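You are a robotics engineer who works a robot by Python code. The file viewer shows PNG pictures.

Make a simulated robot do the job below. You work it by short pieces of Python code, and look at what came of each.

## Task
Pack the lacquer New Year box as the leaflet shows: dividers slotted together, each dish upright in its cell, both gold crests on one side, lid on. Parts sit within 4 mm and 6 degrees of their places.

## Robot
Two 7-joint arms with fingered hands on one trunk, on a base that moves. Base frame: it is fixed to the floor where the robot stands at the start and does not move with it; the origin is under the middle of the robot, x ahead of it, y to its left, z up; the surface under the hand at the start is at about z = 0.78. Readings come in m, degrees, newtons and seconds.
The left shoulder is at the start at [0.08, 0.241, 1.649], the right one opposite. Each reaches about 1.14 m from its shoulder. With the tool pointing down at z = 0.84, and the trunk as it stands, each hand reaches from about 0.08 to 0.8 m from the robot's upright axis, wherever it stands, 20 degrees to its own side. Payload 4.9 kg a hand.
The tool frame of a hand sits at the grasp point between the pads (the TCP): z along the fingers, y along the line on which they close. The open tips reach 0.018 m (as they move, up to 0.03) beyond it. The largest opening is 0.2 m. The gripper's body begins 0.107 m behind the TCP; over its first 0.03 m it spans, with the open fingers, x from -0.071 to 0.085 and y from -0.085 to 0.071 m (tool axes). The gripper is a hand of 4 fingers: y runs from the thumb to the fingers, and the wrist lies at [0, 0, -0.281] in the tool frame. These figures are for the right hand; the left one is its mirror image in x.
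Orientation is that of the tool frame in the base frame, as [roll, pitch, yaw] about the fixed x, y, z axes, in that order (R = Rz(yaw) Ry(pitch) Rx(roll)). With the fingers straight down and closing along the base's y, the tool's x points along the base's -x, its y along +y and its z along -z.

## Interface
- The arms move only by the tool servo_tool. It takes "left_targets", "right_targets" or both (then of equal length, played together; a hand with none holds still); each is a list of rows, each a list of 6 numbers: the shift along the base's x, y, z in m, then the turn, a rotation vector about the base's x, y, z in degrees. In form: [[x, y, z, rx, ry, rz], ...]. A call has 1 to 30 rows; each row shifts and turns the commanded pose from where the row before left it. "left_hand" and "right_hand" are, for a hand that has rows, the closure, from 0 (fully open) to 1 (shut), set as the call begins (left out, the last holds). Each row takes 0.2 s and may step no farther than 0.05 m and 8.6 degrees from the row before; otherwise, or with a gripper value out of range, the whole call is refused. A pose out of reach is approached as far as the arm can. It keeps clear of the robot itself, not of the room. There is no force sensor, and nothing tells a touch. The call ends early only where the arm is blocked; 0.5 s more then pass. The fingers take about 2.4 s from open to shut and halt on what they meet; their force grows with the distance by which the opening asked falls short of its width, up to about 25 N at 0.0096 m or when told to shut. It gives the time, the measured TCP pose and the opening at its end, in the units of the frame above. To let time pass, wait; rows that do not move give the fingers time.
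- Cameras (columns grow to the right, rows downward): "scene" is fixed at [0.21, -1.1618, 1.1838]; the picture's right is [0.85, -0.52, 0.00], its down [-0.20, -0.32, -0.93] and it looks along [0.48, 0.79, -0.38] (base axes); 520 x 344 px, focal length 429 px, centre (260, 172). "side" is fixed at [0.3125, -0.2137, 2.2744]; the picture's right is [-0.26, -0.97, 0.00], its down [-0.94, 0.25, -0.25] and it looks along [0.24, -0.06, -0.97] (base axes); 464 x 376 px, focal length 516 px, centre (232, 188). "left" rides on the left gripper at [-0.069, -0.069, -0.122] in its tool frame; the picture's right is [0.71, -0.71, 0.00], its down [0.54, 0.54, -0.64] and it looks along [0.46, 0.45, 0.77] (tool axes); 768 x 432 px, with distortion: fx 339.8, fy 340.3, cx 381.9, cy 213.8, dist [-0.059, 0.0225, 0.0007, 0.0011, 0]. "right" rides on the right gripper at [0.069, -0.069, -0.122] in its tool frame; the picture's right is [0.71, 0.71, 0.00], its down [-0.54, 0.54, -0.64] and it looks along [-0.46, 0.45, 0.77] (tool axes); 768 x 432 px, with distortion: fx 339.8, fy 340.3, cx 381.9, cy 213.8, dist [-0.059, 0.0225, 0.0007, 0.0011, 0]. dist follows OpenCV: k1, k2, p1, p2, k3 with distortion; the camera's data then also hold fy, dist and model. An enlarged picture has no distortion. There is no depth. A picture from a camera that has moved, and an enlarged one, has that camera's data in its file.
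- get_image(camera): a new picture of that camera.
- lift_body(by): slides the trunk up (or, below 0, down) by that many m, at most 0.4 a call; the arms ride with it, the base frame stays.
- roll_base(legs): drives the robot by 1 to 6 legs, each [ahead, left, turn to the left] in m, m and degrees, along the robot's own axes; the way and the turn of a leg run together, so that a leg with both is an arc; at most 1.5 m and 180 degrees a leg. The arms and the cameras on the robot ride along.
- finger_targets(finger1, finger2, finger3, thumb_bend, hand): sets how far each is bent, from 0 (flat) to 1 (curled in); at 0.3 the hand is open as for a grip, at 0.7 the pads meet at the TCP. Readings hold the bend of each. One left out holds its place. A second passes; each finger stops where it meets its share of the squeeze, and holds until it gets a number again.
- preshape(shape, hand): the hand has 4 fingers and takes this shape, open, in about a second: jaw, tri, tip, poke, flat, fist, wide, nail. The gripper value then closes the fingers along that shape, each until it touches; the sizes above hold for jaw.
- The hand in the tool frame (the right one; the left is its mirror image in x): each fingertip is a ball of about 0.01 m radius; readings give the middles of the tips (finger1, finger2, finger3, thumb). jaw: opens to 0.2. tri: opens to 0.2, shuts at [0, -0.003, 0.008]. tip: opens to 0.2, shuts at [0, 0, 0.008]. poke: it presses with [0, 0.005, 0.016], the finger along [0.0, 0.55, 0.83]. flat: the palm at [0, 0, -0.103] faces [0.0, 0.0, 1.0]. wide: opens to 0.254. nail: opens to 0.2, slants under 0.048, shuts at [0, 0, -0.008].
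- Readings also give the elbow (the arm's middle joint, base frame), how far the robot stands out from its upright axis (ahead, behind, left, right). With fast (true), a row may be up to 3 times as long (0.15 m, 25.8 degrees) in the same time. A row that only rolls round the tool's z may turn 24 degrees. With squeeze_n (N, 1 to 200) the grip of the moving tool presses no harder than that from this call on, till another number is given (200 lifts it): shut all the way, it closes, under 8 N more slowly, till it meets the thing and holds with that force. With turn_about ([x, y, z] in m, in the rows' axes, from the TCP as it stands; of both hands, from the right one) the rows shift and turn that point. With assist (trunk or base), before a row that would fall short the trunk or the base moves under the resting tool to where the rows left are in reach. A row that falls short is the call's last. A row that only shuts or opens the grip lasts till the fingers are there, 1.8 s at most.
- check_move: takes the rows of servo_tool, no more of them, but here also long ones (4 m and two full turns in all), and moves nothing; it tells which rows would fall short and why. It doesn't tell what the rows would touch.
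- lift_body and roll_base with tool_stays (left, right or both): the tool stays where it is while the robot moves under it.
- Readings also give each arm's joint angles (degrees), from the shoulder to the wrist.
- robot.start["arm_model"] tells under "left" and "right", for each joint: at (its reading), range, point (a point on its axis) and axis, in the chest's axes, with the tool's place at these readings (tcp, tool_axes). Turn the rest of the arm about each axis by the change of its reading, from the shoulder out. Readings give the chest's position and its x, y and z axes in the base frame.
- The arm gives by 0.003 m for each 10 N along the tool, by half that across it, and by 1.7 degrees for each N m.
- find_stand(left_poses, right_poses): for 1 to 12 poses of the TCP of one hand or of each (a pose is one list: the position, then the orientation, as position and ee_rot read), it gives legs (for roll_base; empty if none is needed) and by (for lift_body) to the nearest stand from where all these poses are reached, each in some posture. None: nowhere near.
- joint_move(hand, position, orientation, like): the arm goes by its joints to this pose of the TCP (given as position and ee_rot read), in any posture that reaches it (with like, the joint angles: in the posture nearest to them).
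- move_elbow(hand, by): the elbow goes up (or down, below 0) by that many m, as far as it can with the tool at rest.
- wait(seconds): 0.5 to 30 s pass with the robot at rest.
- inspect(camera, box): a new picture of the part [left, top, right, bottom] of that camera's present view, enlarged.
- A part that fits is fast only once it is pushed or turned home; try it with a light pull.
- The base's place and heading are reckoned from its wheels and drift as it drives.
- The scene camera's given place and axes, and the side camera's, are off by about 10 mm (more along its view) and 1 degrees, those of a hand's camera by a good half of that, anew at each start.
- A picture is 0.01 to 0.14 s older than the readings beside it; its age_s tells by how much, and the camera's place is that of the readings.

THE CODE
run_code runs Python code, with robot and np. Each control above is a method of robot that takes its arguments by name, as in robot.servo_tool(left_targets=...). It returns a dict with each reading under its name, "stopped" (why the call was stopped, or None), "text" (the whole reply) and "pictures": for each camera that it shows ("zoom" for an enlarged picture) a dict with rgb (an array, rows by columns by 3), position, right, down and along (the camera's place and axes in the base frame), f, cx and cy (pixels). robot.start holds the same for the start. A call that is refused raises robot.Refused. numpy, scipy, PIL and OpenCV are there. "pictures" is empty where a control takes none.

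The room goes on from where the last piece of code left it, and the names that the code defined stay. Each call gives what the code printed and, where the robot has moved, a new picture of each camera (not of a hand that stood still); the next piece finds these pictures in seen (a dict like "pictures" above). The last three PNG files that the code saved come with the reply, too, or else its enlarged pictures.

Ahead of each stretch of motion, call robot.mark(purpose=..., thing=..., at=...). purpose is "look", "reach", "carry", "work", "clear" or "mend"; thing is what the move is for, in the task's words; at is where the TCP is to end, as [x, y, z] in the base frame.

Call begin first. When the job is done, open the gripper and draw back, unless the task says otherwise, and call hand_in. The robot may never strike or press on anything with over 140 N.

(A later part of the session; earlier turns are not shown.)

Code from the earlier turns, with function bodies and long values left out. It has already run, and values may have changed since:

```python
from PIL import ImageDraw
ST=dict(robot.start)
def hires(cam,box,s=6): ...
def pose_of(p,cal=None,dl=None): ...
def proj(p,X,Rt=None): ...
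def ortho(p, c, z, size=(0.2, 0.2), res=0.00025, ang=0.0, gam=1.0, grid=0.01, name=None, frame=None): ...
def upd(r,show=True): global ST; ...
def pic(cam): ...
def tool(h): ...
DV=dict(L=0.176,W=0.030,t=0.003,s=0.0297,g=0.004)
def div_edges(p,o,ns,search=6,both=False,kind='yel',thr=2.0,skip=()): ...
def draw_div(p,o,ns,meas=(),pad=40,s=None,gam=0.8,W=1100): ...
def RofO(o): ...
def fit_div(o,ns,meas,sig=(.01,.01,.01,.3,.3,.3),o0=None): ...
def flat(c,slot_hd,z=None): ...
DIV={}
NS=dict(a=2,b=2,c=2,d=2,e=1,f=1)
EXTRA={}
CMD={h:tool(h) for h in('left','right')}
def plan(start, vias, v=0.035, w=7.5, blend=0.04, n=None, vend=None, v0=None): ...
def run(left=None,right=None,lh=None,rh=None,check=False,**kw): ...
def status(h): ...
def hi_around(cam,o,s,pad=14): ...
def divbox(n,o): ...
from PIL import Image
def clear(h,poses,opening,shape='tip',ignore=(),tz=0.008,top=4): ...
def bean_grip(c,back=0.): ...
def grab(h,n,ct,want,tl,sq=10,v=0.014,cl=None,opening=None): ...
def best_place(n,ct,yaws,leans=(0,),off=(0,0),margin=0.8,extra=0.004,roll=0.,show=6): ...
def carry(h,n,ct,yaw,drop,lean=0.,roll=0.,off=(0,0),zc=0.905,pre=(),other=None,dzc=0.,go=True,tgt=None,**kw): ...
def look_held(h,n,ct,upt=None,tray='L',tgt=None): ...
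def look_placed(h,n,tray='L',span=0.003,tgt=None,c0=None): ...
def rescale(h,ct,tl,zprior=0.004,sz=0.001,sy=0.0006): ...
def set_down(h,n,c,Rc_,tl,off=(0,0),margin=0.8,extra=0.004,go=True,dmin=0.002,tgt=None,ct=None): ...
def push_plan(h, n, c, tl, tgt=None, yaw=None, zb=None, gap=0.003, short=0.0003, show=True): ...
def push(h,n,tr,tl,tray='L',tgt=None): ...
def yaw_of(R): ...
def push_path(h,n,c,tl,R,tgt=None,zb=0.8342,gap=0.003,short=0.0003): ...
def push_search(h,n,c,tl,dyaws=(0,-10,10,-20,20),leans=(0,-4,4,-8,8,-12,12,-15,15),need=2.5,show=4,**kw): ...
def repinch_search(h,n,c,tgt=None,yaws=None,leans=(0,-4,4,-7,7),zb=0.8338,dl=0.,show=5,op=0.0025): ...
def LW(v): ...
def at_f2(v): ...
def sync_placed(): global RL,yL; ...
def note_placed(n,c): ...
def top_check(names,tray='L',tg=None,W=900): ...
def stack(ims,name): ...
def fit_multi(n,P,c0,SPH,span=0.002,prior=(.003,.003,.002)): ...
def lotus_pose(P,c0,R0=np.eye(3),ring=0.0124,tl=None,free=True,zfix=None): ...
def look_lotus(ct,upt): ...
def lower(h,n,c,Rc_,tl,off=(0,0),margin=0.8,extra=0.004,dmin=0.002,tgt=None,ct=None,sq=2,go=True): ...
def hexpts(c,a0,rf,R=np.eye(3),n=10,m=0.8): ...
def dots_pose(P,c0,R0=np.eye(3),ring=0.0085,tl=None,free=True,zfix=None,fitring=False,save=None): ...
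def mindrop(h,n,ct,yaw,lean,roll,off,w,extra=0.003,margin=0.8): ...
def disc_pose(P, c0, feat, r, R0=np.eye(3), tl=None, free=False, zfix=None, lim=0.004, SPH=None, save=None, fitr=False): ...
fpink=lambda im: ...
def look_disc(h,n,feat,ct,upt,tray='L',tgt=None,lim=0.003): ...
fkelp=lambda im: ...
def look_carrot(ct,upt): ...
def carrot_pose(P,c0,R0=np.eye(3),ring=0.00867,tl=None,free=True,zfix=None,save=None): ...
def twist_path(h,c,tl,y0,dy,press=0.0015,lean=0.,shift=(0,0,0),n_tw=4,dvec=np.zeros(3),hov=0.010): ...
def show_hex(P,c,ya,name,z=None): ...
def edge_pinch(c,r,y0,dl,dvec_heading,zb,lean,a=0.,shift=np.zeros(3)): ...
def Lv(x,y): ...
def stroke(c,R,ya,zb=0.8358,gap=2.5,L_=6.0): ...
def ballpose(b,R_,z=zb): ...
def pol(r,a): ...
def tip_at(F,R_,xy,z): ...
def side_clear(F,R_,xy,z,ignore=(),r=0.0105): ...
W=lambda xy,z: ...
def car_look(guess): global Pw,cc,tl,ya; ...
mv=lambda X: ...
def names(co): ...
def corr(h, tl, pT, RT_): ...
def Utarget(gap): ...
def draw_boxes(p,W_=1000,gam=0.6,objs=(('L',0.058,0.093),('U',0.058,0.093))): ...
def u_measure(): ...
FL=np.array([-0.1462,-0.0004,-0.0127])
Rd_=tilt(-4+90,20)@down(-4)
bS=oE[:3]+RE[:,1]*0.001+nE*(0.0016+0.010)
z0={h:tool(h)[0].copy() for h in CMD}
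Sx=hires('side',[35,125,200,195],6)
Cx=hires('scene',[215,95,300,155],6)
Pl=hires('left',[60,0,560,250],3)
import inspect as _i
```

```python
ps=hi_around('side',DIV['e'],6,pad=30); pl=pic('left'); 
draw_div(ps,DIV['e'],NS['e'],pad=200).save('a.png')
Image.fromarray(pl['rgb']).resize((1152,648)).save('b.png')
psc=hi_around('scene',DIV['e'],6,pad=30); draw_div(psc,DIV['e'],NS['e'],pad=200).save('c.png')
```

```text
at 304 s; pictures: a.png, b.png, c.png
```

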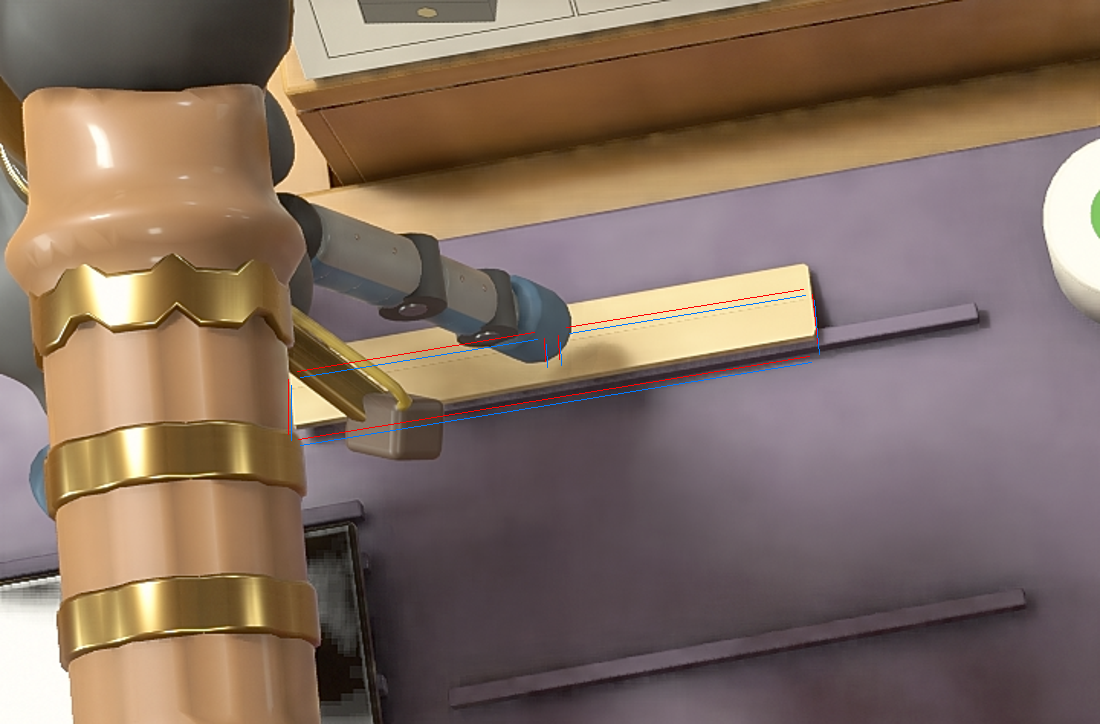

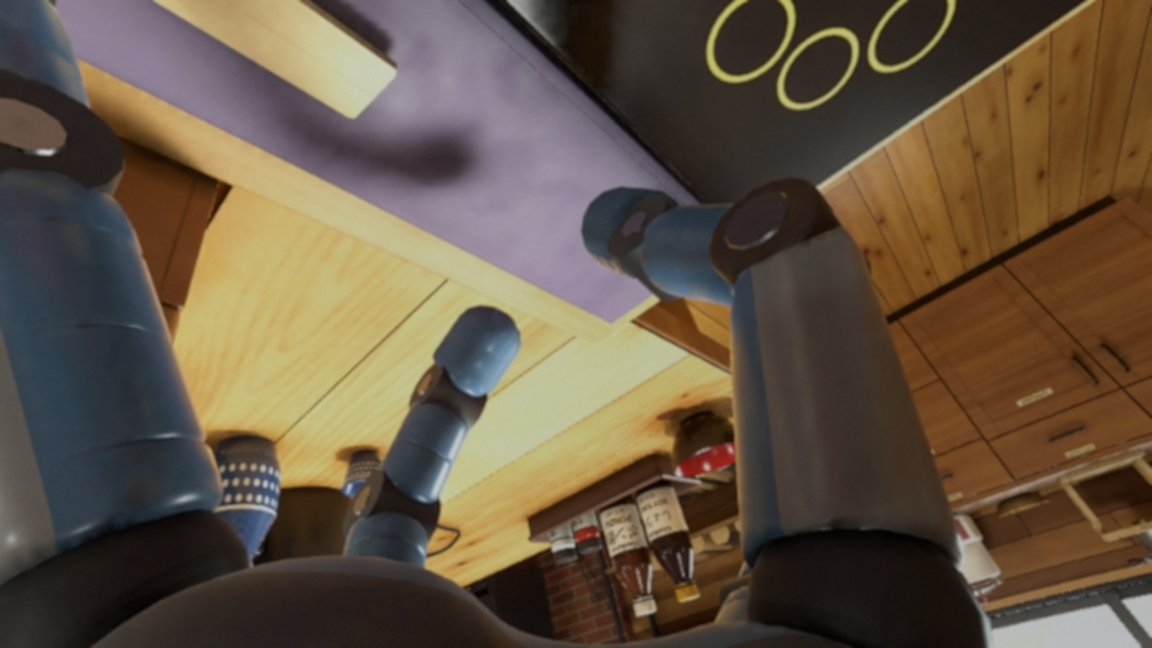

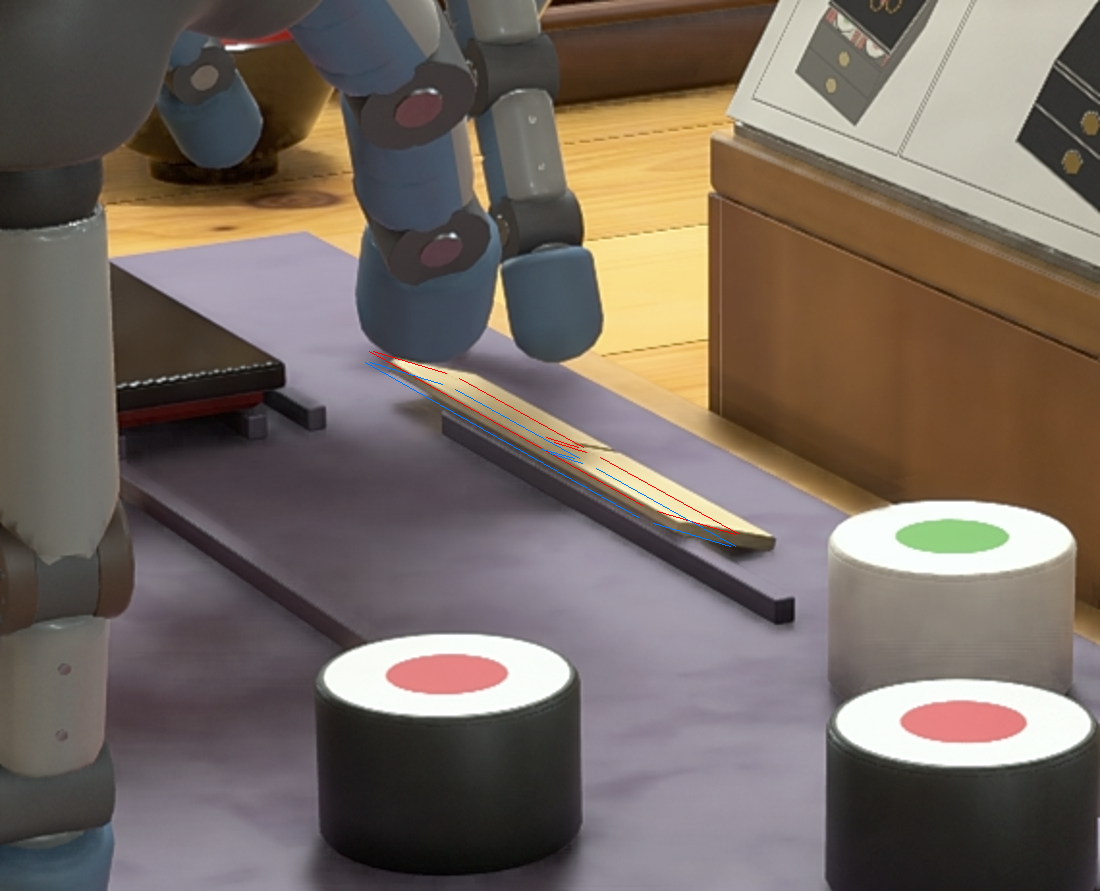

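```python
print(DV,NS)
plh=hires('left',[60,0,300,110],4)
o=DIV['e'].copy(); o[0]+=0.005
for se in (30,14,8):
    m=[e for p,k in((ps,1),(psc,0.7),(plh,0.8)) for e in div_edges(p,o,1,max(4,int(se*k)),both='face')]
    o,r,sd=fit_div(o,1,m,(.01,.01,.01,.3,.3,.3),o)
    print(o.round(4),[(p['cam'],k,len(uv),np.abs(rr).mean().round(2)) for (p,k,mode,uv),rr in zip(m,r)])
print(RofO(o).round(3), sd)
draw_div(ps,o,1,m,pad=60).save('a.png'); draw_div(psc,o,1,m,pad=60).save('b.png'); draw_div(plh,o,1,m,pad=60).save('c.png')
```

```text
{'L': 0.1751, 'W': 0.0301, 't': 0.0032, 's': 0.02935, 'g': 0.0047} {'a': 2, 'b': 2, 'c': 2, 'd': 2, 'e': 1, 'f': 1}
[ 0.8714 -0.0629  0.7949 -0.2387  0.2638 -1.6343] [('side', 0, 2, np.float64(1.11)), ('side', 1, 2, np.float64(0.85)), ('side', 2, 2, np.float64(1.07)), ('side', 3, 2, np.float64(1.98)), ('side', 4, 2, np.float64(1.06)), ('side', 6, 2, np.float64(8.06)), ('scene', 0, 2, np.float64(0.62)), ('scene', 1, 2, np.float64(0.2)), ('scene', 2, 2, np.float64(0.19)), ('scene', 3, 2, np.float64(0.55)), ('scene', 4, 2, np.float64(0.37)), ('scene', 5, 2, np.float64(11.38)), ('scene', 6, 2, np.float64(6.25)), ('left', 0, 2, np.float64(0.61)), ('left', 2, 2, np.float64(0.36)), ('left', 3, 2, np.float64(1.13))]
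[ 0.8712 -0.063   0.7952 -0.2397  0.2647 -1.6344] [('side', 0, 2, np.float64(1.23)), ('side', 1, 2, np.float64(0.96)), ('side', 2, 2, np.float64(1.17)), ('side', 3, 2, np.float64(2.04)), ('side', 4, 2, np.float64(1.19)), ('side', 6, 2, np.float64(8.82)), ('scene', 0, 2, np.float64(0.93)), ('scene', 1, 2, np.float64(0.36)), ('scene', 2, 2, np.float64(0.16)), ('scene', 3, 2, np.float64(0.34)), ('scene', 4, 2, np.float64(0.18)), ('scene', 5, 2, np.float64(0.13)), ('scene', 6, 2, np.float64(4.98)), ('left', 0, 2, np.float64(0.42)), ('left', 2, 2, np.float64(0.34)), ('left', 3, 2, np.float64(1.21))]
[ 0.8713 -0.0629  0.795  -0.2385  0.2625 -1.635 ] [('side', 0, 2, np.float64(1.18)), ('side', 1, 2, np.float64(0.77)), ('side', 2, 2, np.float64(1.28)), ('side', 3, 2, np.float64(1.96)), ('side', 4, 2, np.float64(1.13)), ('scene', 0, 2, np.float64(0.67)), ('scene', 1, 2, np.float64(0.13)), ('scene', 2, 2, np.float64(0.24)), ('scene', 3, 2, np.float64(0.56)), ('scene', 4, 2, np.float64(0.31)), ('scene', 5, 2, np.float64(0.4)), ('left', 0, 2, np.float64(0.6)), ('left', 2, 2, np.float64(0.35)), ('left', 3, 2, np.float64(1.23))]
[[-0.08   0.948  0.31 ]
 [-0.997 -0.075 -0.027]
 [-0.003 -0.311  0.95 ]] [0.0001 0.0003 0.0002 0.0065 0.0025 0.0036]
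at 304 s; pictures: a.png, b.png, c.png
```

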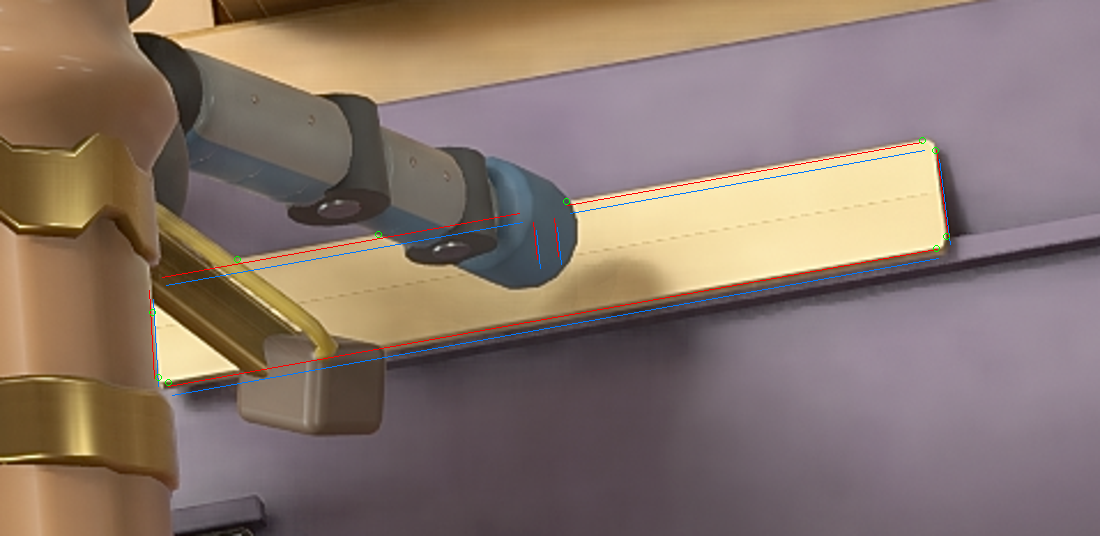

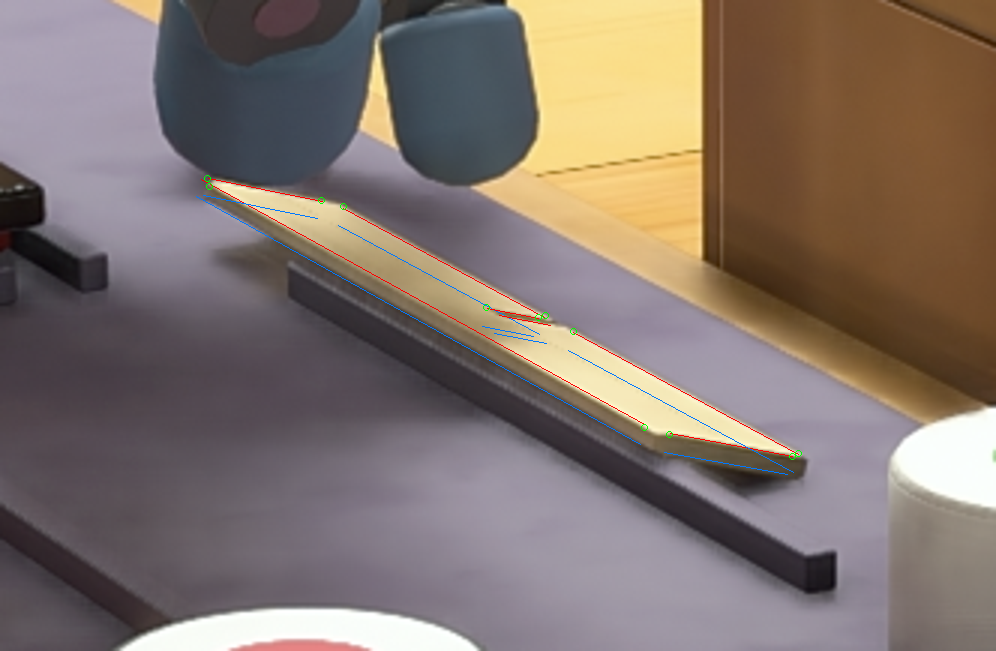

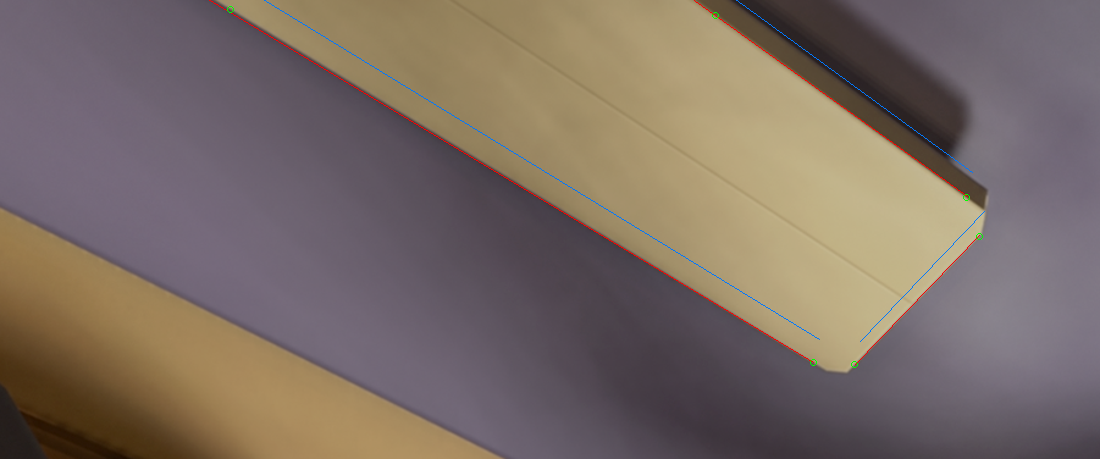

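```python
DIV['e']=o.copy(); divbox('div_e',o)
tl=tool('left'); bl=tl[0]+tl[1]@FL; print(bl, CMD['left'][0]+CMD['left'][1]@FL)
def ball_draw(p,X,r=0.010,pad=120,name='a.png',more=()):
    uv=proj(p,X)[0]; Rc,t=pose_of(p); k=r/((X-t)@Rc[:,2])*p['f']; x0,y0=(uv-pad).astype(int); x0=max(x0,0); y0=max(y0,0)
    im=Image.fromarray(p['rgb'][y0:y0+2*pad,x0:x0+2*pad]); s=3; im=im.resize((im.width*s,im.height*s),Image.BICUBIC); d=ImageDraw.Draw(im)
    for Y in (X,)+tuple(more):
        u,v=(proj(p,Y)[0]-[x0,y0])*s; d.ellipse([u-k*s,v-k*s,u+k*s,v+k*s],outline=(255,0,0))
    im.save(name)
ball_draw(ps,bl,pad=80,name='a.png'); ball_draw(psc,bl,pad=100,name='b.png')
```

```text
[ 0.867  -0.0606  0.8275] [ 0.8697 -0.0625  0.8274]
at 304 s; pictures: a.png, b.png
```

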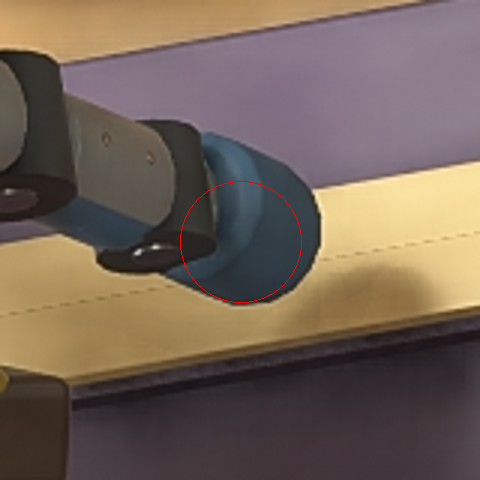

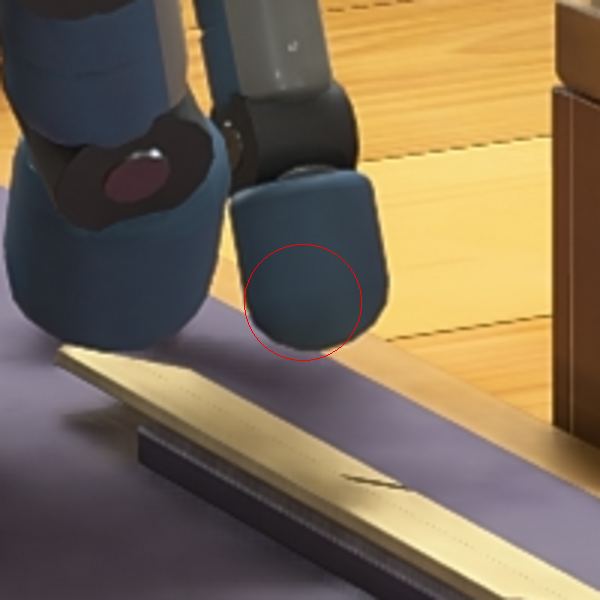

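```python
def bp(x,y,z,R=None):
    R=Rd_ if R is None else R
    return (np.array([x,y,z])-R@FL,R)
robot.mark(purpose='work',thing='one-slot divider (slide it flat off its rail)',at=list(map(float,bp(0.906,-0.009,0.7972)[0])))
tr=plan(CMD['left'],[bp(0.873,-0.063,0.808),bp(0.8735,-0.063,0.8015)],v=0.015,blend=0.003,vend=0.002)
tr+=plan(tr[-1],[bp(0.882,-0.060,0.7975),bp(0.896,-0.030,0.7972)],v=0.007,blend=0.003,v0=0.002)
print(len(tr)); r=run(left=tr)
tl=tool('left'); print(tl[0]+tl[1]@np.array(ST['left_fingertips'][0]))
o0=flat((0.893,-0.032),-4.5)
ps=hi_around('side',o0,6,pad=20); psc=hi_around('scene',o0,6,pad=20); plh=hires('left',[0,0,400,200],3)
draw_div(ps,o0,1,pad=80).save('a.png'); draw_div(psc,o0,1,pad=80).save('b.png'); draw_div(plh,o0,1,pad=80).save('c.png')
```

```text
10
left t=306.8 [0.9063 0.1125 0.8352] err mm [ 0.   1.2 -0. ] deg [-0.32  0.05 -0.19] open 0.0395 q [-8.3, 38.2, 3.9, 50.4, -22.0, -88.8, 1.6] chest z 1.4795
   tips [[-0.144, -0.0012, -0.0119], [-0.0008, 0.0301, 0.0084], [0.1463, -0.0004, -0.0126], [0.0, -0.0294, 0.0078]] [0.0, 0.62, 0.0, 0.62]
[ 0.8949 -0.0266  0.7979]
at 307 s; pictures: scene, left, side, a.png, b.png, c.png
```

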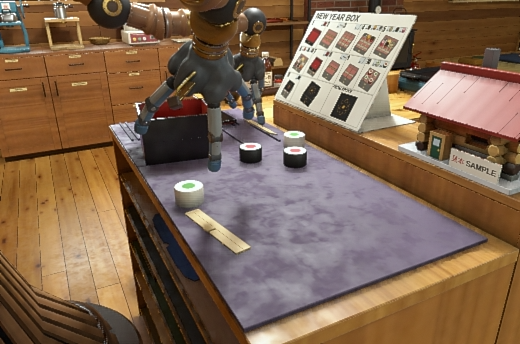

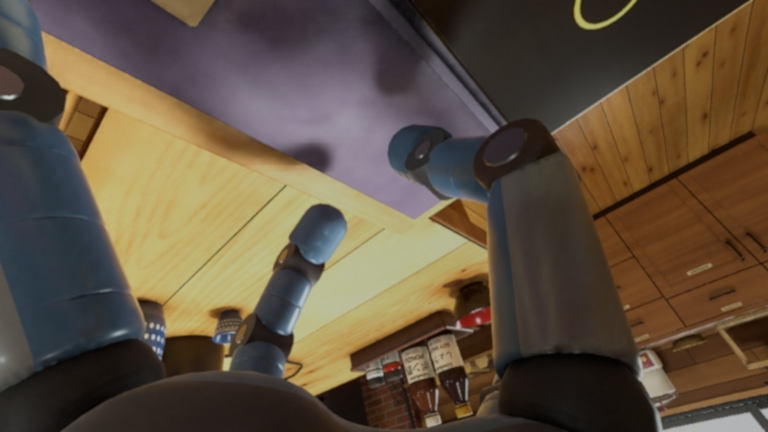

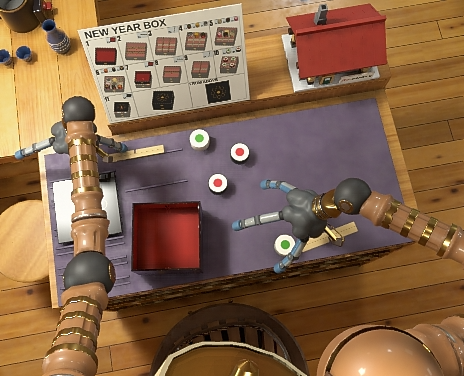

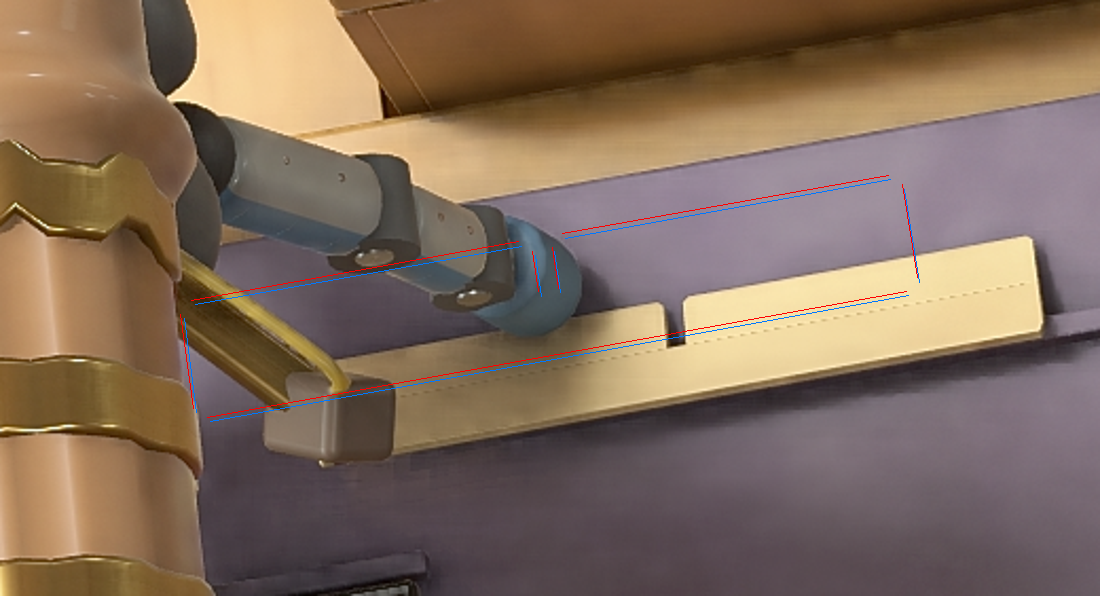

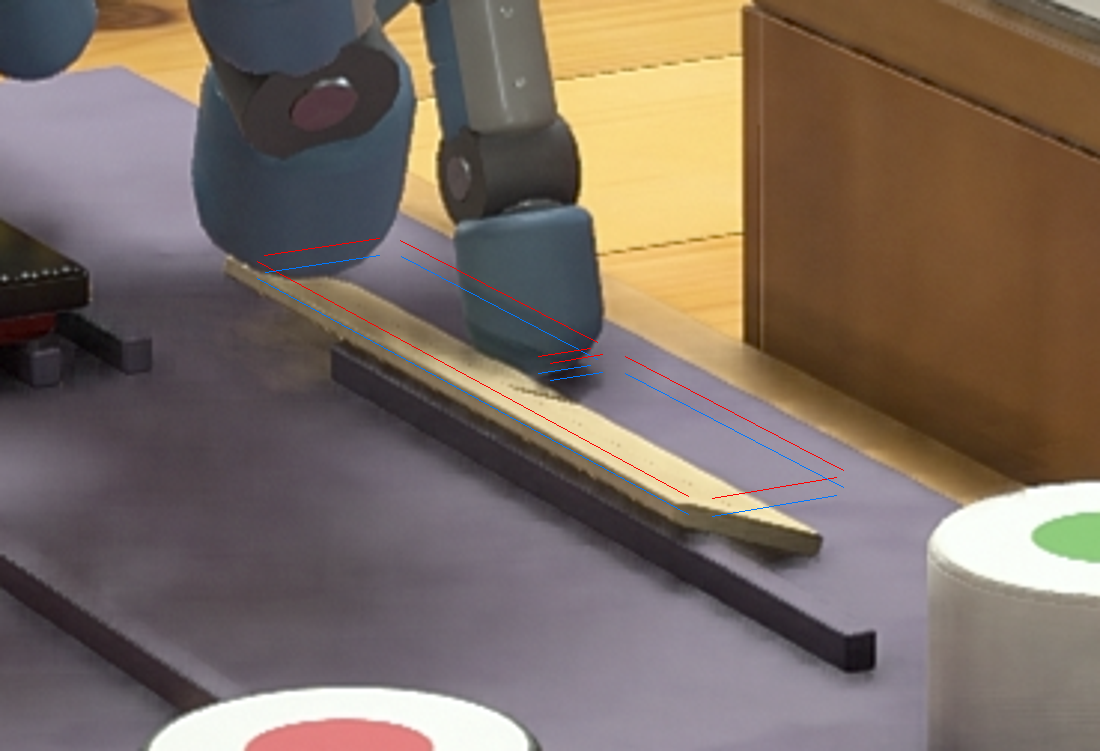

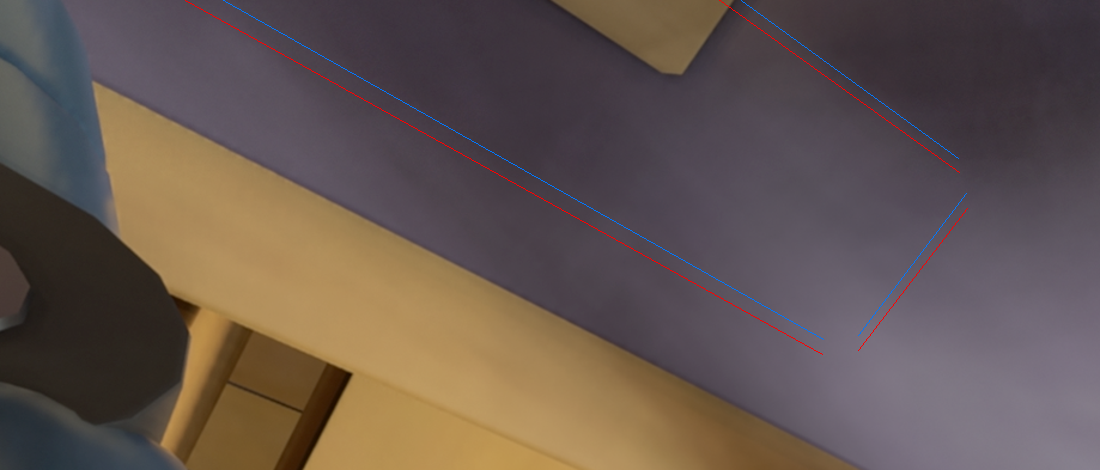

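```python
def refit_e(o,k='e',cams=('side','scene'),extra=(),ses=(30,14,8)):
    P=[hi_around(c,o,6,pad=20) for c in cams]+list(extra)
    for se in ses:
        m=[e for p in P for e in div_edges(p,o,NS[k],max(4,int(se*(1 if p['cam']=='side' else .7))),both='face')]
        o,r,sd=fit_div(o,NS[k],m,(.01,.01,.01,.3,.3,.3),o)
    print(o.round(4),[(p['cam'],k_,np.abs(rr).mean().round(1)) for (p,k_,mode,uv),rr in zip(m,r)]); print(RofO(o).round(3))
    for p,n in zip(P,'abc'): draw_div(p,o,NS[k],m,pad=70).save(n+'.png')
    return o
o=refit_e(DIV['e'],extra=[hires('left',[100,0,280,80],5)])
print(((o-DIV['e'])[:3]*1000).round(1))
```

```text
[ 0.8692 -0.0593  0.7953 -0.2629  0.2843 -1.6265] [('side', 0, np.float64(1.8)), ('side', 1, np.float64(0.5)), ('side', 2, np.float64(3.9)), ('side', 3, np.float64(0.5)), ('side', 4, np.float64(0.3)), ('side', 5, np.float64(0.1)), ('side', 6, np.float64(0.1)), ('scene', 0, np.float64(0.2)), ('scene', 1, np.float64(0.5)), ('scene', 3, np.float64(0.5)), ('scene', 4, np.float64(0.2)), ('scene', 6, np.float64(0.3)), ('left', 2, np.float64(0.5))]
[[-0.074  0.938  0.338]
 [-0.997 -0.069 -0.026]
 [-0.001 -0.339  0.941]]
[-2.1  3.6  0.3]
at 307 s; pictures: a.png, b.png, c.png
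```

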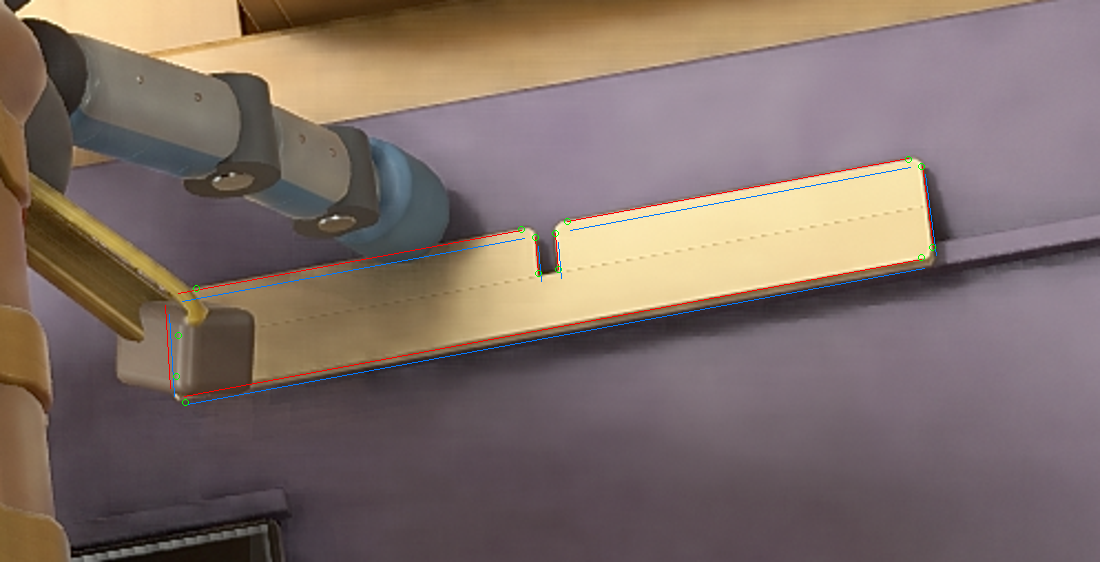

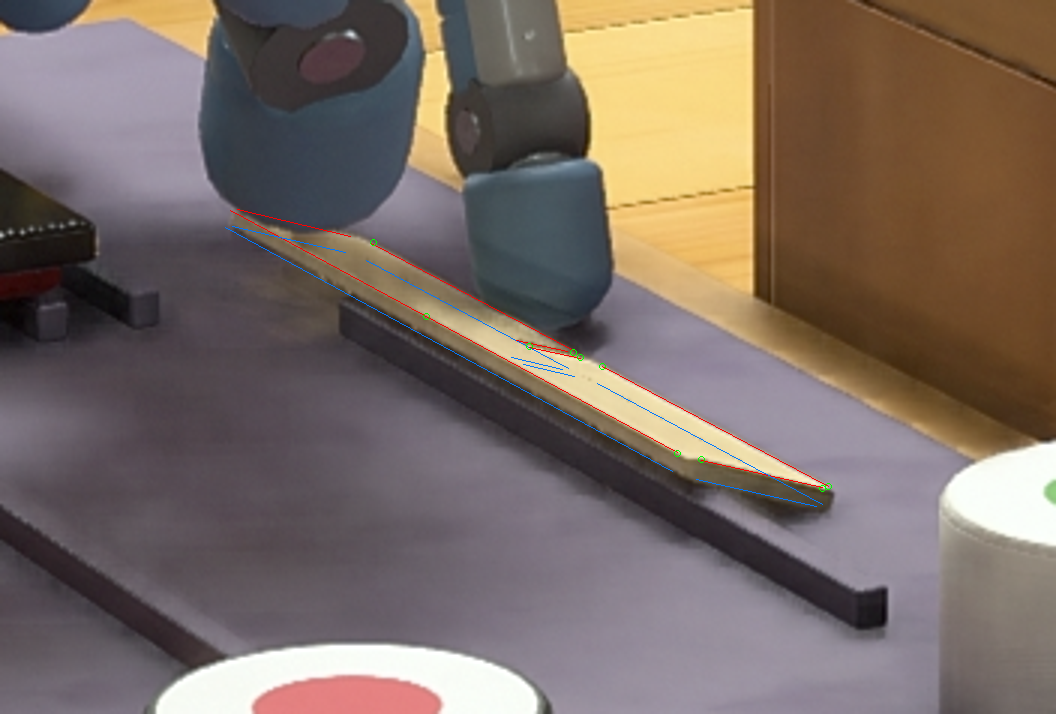

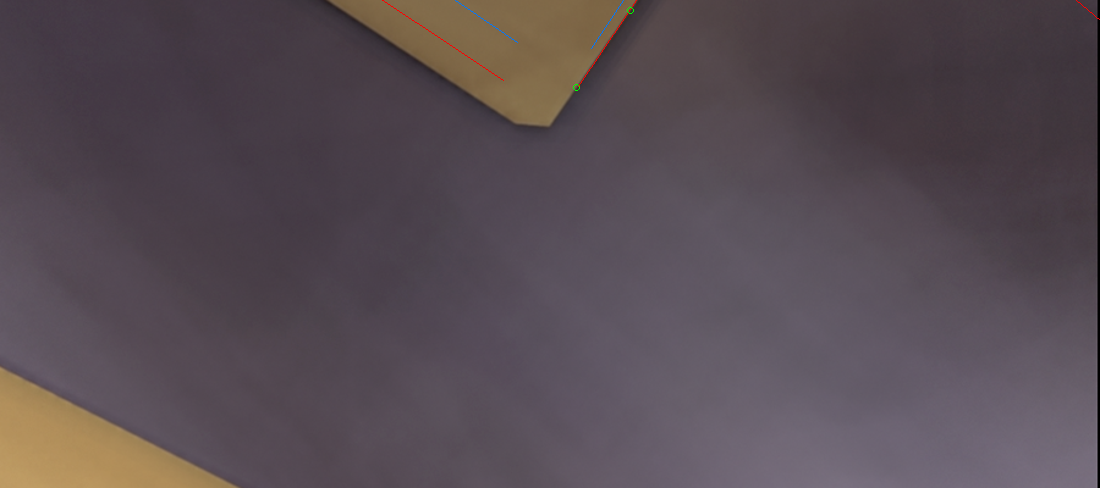

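```python
DIV['e']=o.copy(); divbox('div_e',o)
import linecache
ks=[k for k in linecache.cache if str(k).startswith('code')]
ks.sort(key=lambda s:int(s[4:]))
print(len(ks),ks[:3],ks[-3:])
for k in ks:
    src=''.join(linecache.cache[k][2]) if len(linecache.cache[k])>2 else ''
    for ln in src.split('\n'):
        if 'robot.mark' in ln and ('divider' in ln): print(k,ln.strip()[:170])
```

```text
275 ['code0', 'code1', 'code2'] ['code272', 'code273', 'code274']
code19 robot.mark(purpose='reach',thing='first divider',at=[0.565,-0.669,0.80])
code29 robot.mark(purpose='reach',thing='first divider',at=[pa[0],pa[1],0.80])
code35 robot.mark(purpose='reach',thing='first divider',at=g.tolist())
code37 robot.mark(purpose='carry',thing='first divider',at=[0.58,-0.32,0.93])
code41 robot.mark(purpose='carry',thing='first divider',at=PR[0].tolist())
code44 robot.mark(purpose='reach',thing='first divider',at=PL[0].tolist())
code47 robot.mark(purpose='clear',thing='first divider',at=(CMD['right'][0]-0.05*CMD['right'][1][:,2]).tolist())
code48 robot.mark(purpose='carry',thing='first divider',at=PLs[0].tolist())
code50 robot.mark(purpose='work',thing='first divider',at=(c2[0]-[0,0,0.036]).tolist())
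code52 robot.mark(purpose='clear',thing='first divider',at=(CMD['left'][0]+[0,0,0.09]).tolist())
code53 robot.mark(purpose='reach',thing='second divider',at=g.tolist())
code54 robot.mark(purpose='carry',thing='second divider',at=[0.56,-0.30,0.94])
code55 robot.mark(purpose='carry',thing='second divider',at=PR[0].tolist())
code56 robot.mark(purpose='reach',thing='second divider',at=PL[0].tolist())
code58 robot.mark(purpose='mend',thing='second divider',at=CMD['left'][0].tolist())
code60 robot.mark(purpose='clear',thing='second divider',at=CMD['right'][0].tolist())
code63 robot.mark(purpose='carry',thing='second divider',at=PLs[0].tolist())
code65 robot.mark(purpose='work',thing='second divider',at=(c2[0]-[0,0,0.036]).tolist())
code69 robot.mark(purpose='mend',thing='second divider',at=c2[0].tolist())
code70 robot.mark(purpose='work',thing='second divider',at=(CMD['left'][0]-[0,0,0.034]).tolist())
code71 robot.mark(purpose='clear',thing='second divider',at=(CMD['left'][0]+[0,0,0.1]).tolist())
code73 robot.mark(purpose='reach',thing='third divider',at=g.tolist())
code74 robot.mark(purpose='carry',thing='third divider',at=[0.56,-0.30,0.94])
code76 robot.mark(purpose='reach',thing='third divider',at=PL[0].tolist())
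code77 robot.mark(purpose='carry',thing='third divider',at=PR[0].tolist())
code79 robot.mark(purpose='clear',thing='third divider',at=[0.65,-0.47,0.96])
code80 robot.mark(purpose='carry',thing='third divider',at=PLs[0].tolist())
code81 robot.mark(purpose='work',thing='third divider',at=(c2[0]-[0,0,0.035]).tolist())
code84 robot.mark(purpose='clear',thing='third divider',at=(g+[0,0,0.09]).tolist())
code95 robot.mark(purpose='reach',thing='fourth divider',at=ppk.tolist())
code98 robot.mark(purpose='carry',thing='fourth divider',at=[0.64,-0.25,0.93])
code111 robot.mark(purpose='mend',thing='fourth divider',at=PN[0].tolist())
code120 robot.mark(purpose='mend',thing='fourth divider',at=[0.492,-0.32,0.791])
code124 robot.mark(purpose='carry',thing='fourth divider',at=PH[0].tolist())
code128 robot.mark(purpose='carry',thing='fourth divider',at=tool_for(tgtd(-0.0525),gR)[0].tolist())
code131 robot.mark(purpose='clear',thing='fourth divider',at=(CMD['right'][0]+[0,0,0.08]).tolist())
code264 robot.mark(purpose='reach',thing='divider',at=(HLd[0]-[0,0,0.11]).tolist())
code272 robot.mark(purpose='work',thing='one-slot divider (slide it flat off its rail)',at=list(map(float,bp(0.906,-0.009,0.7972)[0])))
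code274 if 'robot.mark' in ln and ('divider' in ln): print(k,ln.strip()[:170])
at 307 s; pictures: none, as the robot has not moved
```

```python
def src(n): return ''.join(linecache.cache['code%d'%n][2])
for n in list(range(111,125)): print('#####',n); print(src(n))
```

```text
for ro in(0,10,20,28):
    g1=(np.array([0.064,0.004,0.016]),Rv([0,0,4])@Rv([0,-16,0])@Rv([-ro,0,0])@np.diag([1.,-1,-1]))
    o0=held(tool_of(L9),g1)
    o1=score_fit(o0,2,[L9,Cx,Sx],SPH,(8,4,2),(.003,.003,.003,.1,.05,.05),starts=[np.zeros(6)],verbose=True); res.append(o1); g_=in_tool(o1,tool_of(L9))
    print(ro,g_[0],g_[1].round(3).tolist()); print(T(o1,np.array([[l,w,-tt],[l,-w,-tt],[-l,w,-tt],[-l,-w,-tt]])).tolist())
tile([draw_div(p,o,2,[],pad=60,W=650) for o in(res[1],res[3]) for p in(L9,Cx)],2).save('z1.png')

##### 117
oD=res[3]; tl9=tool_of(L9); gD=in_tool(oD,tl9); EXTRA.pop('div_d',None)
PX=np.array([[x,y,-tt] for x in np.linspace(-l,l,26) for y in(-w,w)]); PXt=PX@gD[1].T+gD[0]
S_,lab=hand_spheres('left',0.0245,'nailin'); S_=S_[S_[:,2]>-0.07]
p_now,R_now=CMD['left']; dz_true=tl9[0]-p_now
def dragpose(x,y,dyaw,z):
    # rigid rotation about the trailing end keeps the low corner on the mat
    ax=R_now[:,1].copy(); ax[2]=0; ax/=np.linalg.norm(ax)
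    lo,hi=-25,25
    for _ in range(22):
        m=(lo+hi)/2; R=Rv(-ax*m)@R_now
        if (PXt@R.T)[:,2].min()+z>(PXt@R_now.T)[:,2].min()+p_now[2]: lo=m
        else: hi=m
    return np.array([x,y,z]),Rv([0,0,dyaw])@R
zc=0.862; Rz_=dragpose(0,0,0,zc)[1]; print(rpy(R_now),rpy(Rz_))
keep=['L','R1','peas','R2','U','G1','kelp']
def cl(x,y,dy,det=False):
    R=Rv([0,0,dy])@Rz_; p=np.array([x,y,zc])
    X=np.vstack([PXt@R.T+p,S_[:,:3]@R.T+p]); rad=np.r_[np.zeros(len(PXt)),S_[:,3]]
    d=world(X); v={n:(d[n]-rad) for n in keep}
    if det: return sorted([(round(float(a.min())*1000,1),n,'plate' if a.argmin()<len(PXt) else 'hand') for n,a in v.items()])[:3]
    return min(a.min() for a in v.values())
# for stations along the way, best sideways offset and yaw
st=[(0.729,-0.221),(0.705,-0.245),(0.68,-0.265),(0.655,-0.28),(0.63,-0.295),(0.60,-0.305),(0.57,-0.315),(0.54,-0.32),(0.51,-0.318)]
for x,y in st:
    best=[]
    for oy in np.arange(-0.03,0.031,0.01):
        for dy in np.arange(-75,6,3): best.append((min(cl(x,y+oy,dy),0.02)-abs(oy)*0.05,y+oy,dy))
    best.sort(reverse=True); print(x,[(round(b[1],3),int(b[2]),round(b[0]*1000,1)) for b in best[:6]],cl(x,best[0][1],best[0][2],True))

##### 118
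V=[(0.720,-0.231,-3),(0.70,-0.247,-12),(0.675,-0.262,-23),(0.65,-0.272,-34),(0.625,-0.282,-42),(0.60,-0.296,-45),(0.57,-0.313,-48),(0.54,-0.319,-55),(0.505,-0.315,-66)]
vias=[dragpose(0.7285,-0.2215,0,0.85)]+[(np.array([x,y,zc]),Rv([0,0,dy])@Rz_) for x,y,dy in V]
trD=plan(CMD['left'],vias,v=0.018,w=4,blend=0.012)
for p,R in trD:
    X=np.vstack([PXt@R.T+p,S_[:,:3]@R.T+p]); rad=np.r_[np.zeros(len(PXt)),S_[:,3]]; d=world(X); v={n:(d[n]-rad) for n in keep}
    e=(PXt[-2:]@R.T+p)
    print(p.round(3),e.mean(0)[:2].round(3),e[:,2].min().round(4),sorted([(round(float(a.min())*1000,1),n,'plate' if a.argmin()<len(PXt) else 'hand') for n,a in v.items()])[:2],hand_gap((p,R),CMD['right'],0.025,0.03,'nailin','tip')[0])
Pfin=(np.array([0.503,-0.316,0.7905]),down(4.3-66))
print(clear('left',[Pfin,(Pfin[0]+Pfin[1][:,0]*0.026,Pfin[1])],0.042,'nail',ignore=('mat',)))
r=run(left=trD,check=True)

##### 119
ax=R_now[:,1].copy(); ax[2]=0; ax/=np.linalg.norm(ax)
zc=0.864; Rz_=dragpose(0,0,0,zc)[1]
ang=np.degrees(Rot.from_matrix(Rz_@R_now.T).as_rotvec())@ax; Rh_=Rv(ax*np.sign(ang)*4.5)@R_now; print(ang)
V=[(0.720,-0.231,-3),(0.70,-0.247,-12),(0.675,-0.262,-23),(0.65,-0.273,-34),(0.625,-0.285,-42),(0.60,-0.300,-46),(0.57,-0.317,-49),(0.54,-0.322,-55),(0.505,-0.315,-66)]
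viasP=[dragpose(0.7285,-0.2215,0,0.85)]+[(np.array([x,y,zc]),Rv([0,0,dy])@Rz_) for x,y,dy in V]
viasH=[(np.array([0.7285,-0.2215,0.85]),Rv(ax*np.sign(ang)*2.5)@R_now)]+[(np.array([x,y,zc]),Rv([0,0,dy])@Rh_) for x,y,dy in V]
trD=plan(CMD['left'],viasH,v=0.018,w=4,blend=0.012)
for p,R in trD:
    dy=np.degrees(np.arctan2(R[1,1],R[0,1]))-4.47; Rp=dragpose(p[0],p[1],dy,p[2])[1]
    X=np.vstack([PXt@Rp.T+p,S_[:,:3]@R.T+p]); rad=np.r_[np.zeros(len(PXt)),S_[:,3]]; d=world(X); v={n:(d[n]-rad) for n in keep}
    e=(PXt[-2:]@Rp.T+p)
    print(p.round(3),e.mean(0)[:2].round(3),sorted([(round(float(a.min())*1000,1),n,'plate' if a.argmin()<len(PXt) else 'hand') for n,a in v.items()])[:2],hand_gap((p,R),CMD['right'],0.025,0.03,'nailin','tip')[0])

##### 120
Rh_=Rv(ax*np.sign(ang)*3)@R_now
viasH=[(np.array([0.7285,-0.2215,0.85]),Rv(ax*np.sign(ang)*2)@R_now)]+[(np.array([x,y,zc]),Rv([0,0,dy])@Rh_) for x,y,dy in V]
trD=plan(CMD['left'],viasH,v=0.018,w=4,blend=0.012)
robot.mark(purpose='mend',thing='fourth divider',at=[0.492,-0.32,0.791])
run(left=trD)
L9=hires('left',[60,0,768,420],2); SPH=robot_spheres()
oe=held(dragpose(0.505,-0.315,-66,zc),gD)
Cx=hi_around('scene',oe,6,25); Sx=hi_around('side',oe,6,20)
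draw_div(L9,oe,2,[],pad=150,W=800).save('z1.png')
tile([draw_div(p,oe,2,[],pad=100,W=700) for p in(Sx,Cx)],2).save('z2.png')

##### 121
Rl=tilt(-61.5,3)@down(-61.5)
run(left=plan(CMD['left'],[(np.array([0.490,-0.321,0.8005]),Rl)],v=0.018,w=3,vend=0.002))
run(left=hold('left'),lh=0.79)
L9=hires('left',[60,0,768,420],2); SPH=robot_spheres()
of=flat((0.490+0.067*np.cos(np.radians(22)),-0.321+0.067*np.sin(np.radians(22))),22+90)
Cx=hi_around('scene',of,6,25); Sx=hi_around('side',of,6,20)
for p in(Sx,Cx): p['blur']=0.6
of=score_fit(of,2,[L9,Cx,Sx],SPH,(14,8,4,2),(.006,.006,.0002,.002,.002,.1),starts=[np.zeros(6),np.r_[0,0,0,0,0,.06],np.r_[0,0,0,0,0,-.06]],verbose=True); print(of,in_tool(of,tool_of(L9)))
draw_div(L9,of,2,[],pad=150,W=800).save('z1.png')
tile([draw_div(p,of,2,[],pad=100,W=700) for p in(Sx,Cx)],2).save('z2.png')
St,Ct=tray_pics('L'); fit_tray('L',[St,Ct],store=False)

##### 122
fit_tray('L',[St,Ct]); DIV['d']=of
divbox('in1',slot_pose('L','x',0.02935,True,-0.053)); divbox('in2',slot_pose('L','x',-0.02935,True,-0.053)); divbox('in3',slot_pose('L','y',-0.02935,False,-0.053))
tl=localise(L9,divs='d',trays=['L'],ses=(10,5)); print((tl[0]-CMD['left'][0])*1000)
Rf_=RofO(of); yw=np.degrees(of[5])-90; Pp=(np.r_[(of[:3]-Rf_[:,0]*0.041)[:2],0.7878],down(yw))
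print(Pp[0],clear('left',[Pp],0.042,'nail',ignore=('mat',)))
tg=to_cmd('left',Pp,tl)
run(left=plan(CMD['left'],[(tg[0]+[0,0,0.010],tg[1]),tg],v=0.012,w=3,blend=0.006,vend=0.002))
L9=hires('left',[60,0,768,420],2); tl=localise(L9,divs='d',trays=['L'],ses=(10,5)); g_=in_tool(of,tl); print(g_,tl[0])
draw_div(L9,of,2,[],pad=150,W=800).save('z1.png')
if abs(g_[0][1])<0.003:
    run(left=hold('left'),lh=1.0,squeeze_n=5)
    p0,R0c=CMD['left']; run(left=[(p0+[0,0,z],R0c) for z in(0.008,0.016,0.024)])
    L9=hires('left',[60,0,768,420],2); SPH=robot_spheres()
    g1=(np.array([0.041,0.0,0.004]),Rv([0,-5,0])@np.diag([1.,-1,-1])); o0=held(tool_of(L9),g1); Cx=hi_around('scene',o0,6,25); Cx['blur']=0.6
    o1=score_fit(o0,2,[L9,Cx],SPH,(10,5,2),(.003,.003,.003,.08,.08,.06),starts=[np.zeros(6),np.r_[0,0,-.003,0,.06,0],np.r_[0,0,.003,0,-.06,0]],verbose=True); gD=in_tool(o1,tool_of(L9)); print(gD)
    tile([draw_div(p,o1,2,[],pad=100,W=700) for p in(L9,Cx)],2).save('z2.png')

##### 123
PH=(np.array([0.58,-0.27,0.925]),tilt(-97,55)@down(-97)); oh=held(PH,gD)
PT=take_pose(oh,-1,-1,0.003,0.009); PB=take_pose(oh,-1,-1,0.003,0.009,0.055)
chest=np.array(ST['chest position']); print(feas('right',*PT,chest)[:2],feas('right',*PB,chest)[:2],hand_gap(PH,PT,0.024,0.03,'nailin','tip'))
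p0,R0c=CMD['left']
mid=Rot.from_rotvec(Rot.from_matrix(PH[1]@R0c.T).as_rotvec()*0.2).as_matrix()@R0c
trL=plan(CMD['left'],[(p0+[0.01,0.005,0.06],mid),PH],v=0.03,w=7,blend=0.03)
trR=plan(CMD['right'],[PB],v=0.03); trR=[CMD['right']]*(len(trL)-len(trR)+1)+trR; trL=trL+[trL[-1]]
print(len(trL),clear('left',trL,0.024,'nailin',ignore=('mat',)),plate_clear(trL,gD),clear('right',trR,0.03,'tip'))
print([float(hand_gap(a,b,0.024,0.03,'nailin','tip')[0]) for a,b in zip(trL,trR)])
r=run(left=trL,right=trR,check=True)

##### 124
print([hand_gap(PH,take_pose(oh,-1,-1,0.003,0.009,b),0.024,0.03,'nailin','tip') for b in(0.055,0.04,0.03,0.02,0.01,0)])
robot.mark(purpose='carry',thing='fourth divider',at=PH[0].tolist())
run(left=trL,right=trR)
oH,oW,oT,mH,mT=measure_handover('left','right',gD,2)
at 307 s; pictures: none, as the robot has not moved
```

```python
yc=DIV['e'][1]+0.0005
robot.mark(purpose='mend',thing='one-slot divider (push it off its rail)',at=list(map(float,bp(0.872,yc-0.002,0.807)[0])))
tr=plan(CMD['left'],[bp(0.896,-0.031,0.812),bp(0.878,-0.042,0.820),bp(0.846,yc+0.001,0.820),bp(0.841,yc+0.001,0.807)],v=0.02,blend=0.008,vend=0.003)
tr+=plan(tr[-1],[bp(0.870,yc-0.001,0.807)],v=0.006,v0=0.003)
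print(len(tr),clear('left',tr,0.04,'tip',ignore=('mat','div_e','rail_e'))); r=run(left=tr)
o0=flat((0.879,-0.060),-4.3)
o=refit_e(o0)
```

```text
11 [('lid', 17.4, 'f3', 5), ('rail_lid', 30.8, 'f3', 8), ('ledge', 44.7, 'f2', 0), ('leaflet', 47.7, 'f2', 0)]
left t=309.4 [0.8798 0.0831 0.8457] err mm [-0.5  1.6  0.6] deg [-0.04  0.13 -0.14] open 0.0395 q [-11.0, 34.1, 3.4, 58.8, -21.7, -93.9, 2.8] chest z 1.4795
   tips [[-0.1451, 0.0004, -0.0131], [-0.0008, 0.0301, 0.0084], [0.1463, -0.0004, -0.0126], [0.0, -0.0294, 0.0078]] [0.0, 0.62, 0.0, 0.62]
[ 0.878  -0.0599  0.7907 -0.03    0.0319 -1.6552] [('side', 0, np.float64(0.4)), ('side', 1, np.float64(0.2)), ('side', 2, np.float64(5.8)), ('side', 3, np.float64(4.8)), ('side', 4, np.float64(0.7)), ('side', 5, np.float64(5.8)), ('scene', 0, np.float64(2.8)), ('scene', 1, np.float64(0.7)), ('scene', 2, np.float64(0.9)), ('scene', 3, np.float64(0.1)), ('scene', 4, np.float64(0.1)), ('scene', 5, np.float64(0.3)), ('scene', 6, np.float64(0.3))]
[[-0.085  0.996  0.039]
 [-0.996 -0.084 -0.003]
 [ 0.    -0.039  0.999]]
at 309 s; pictures: scene, left, side, a.png, b.png
```

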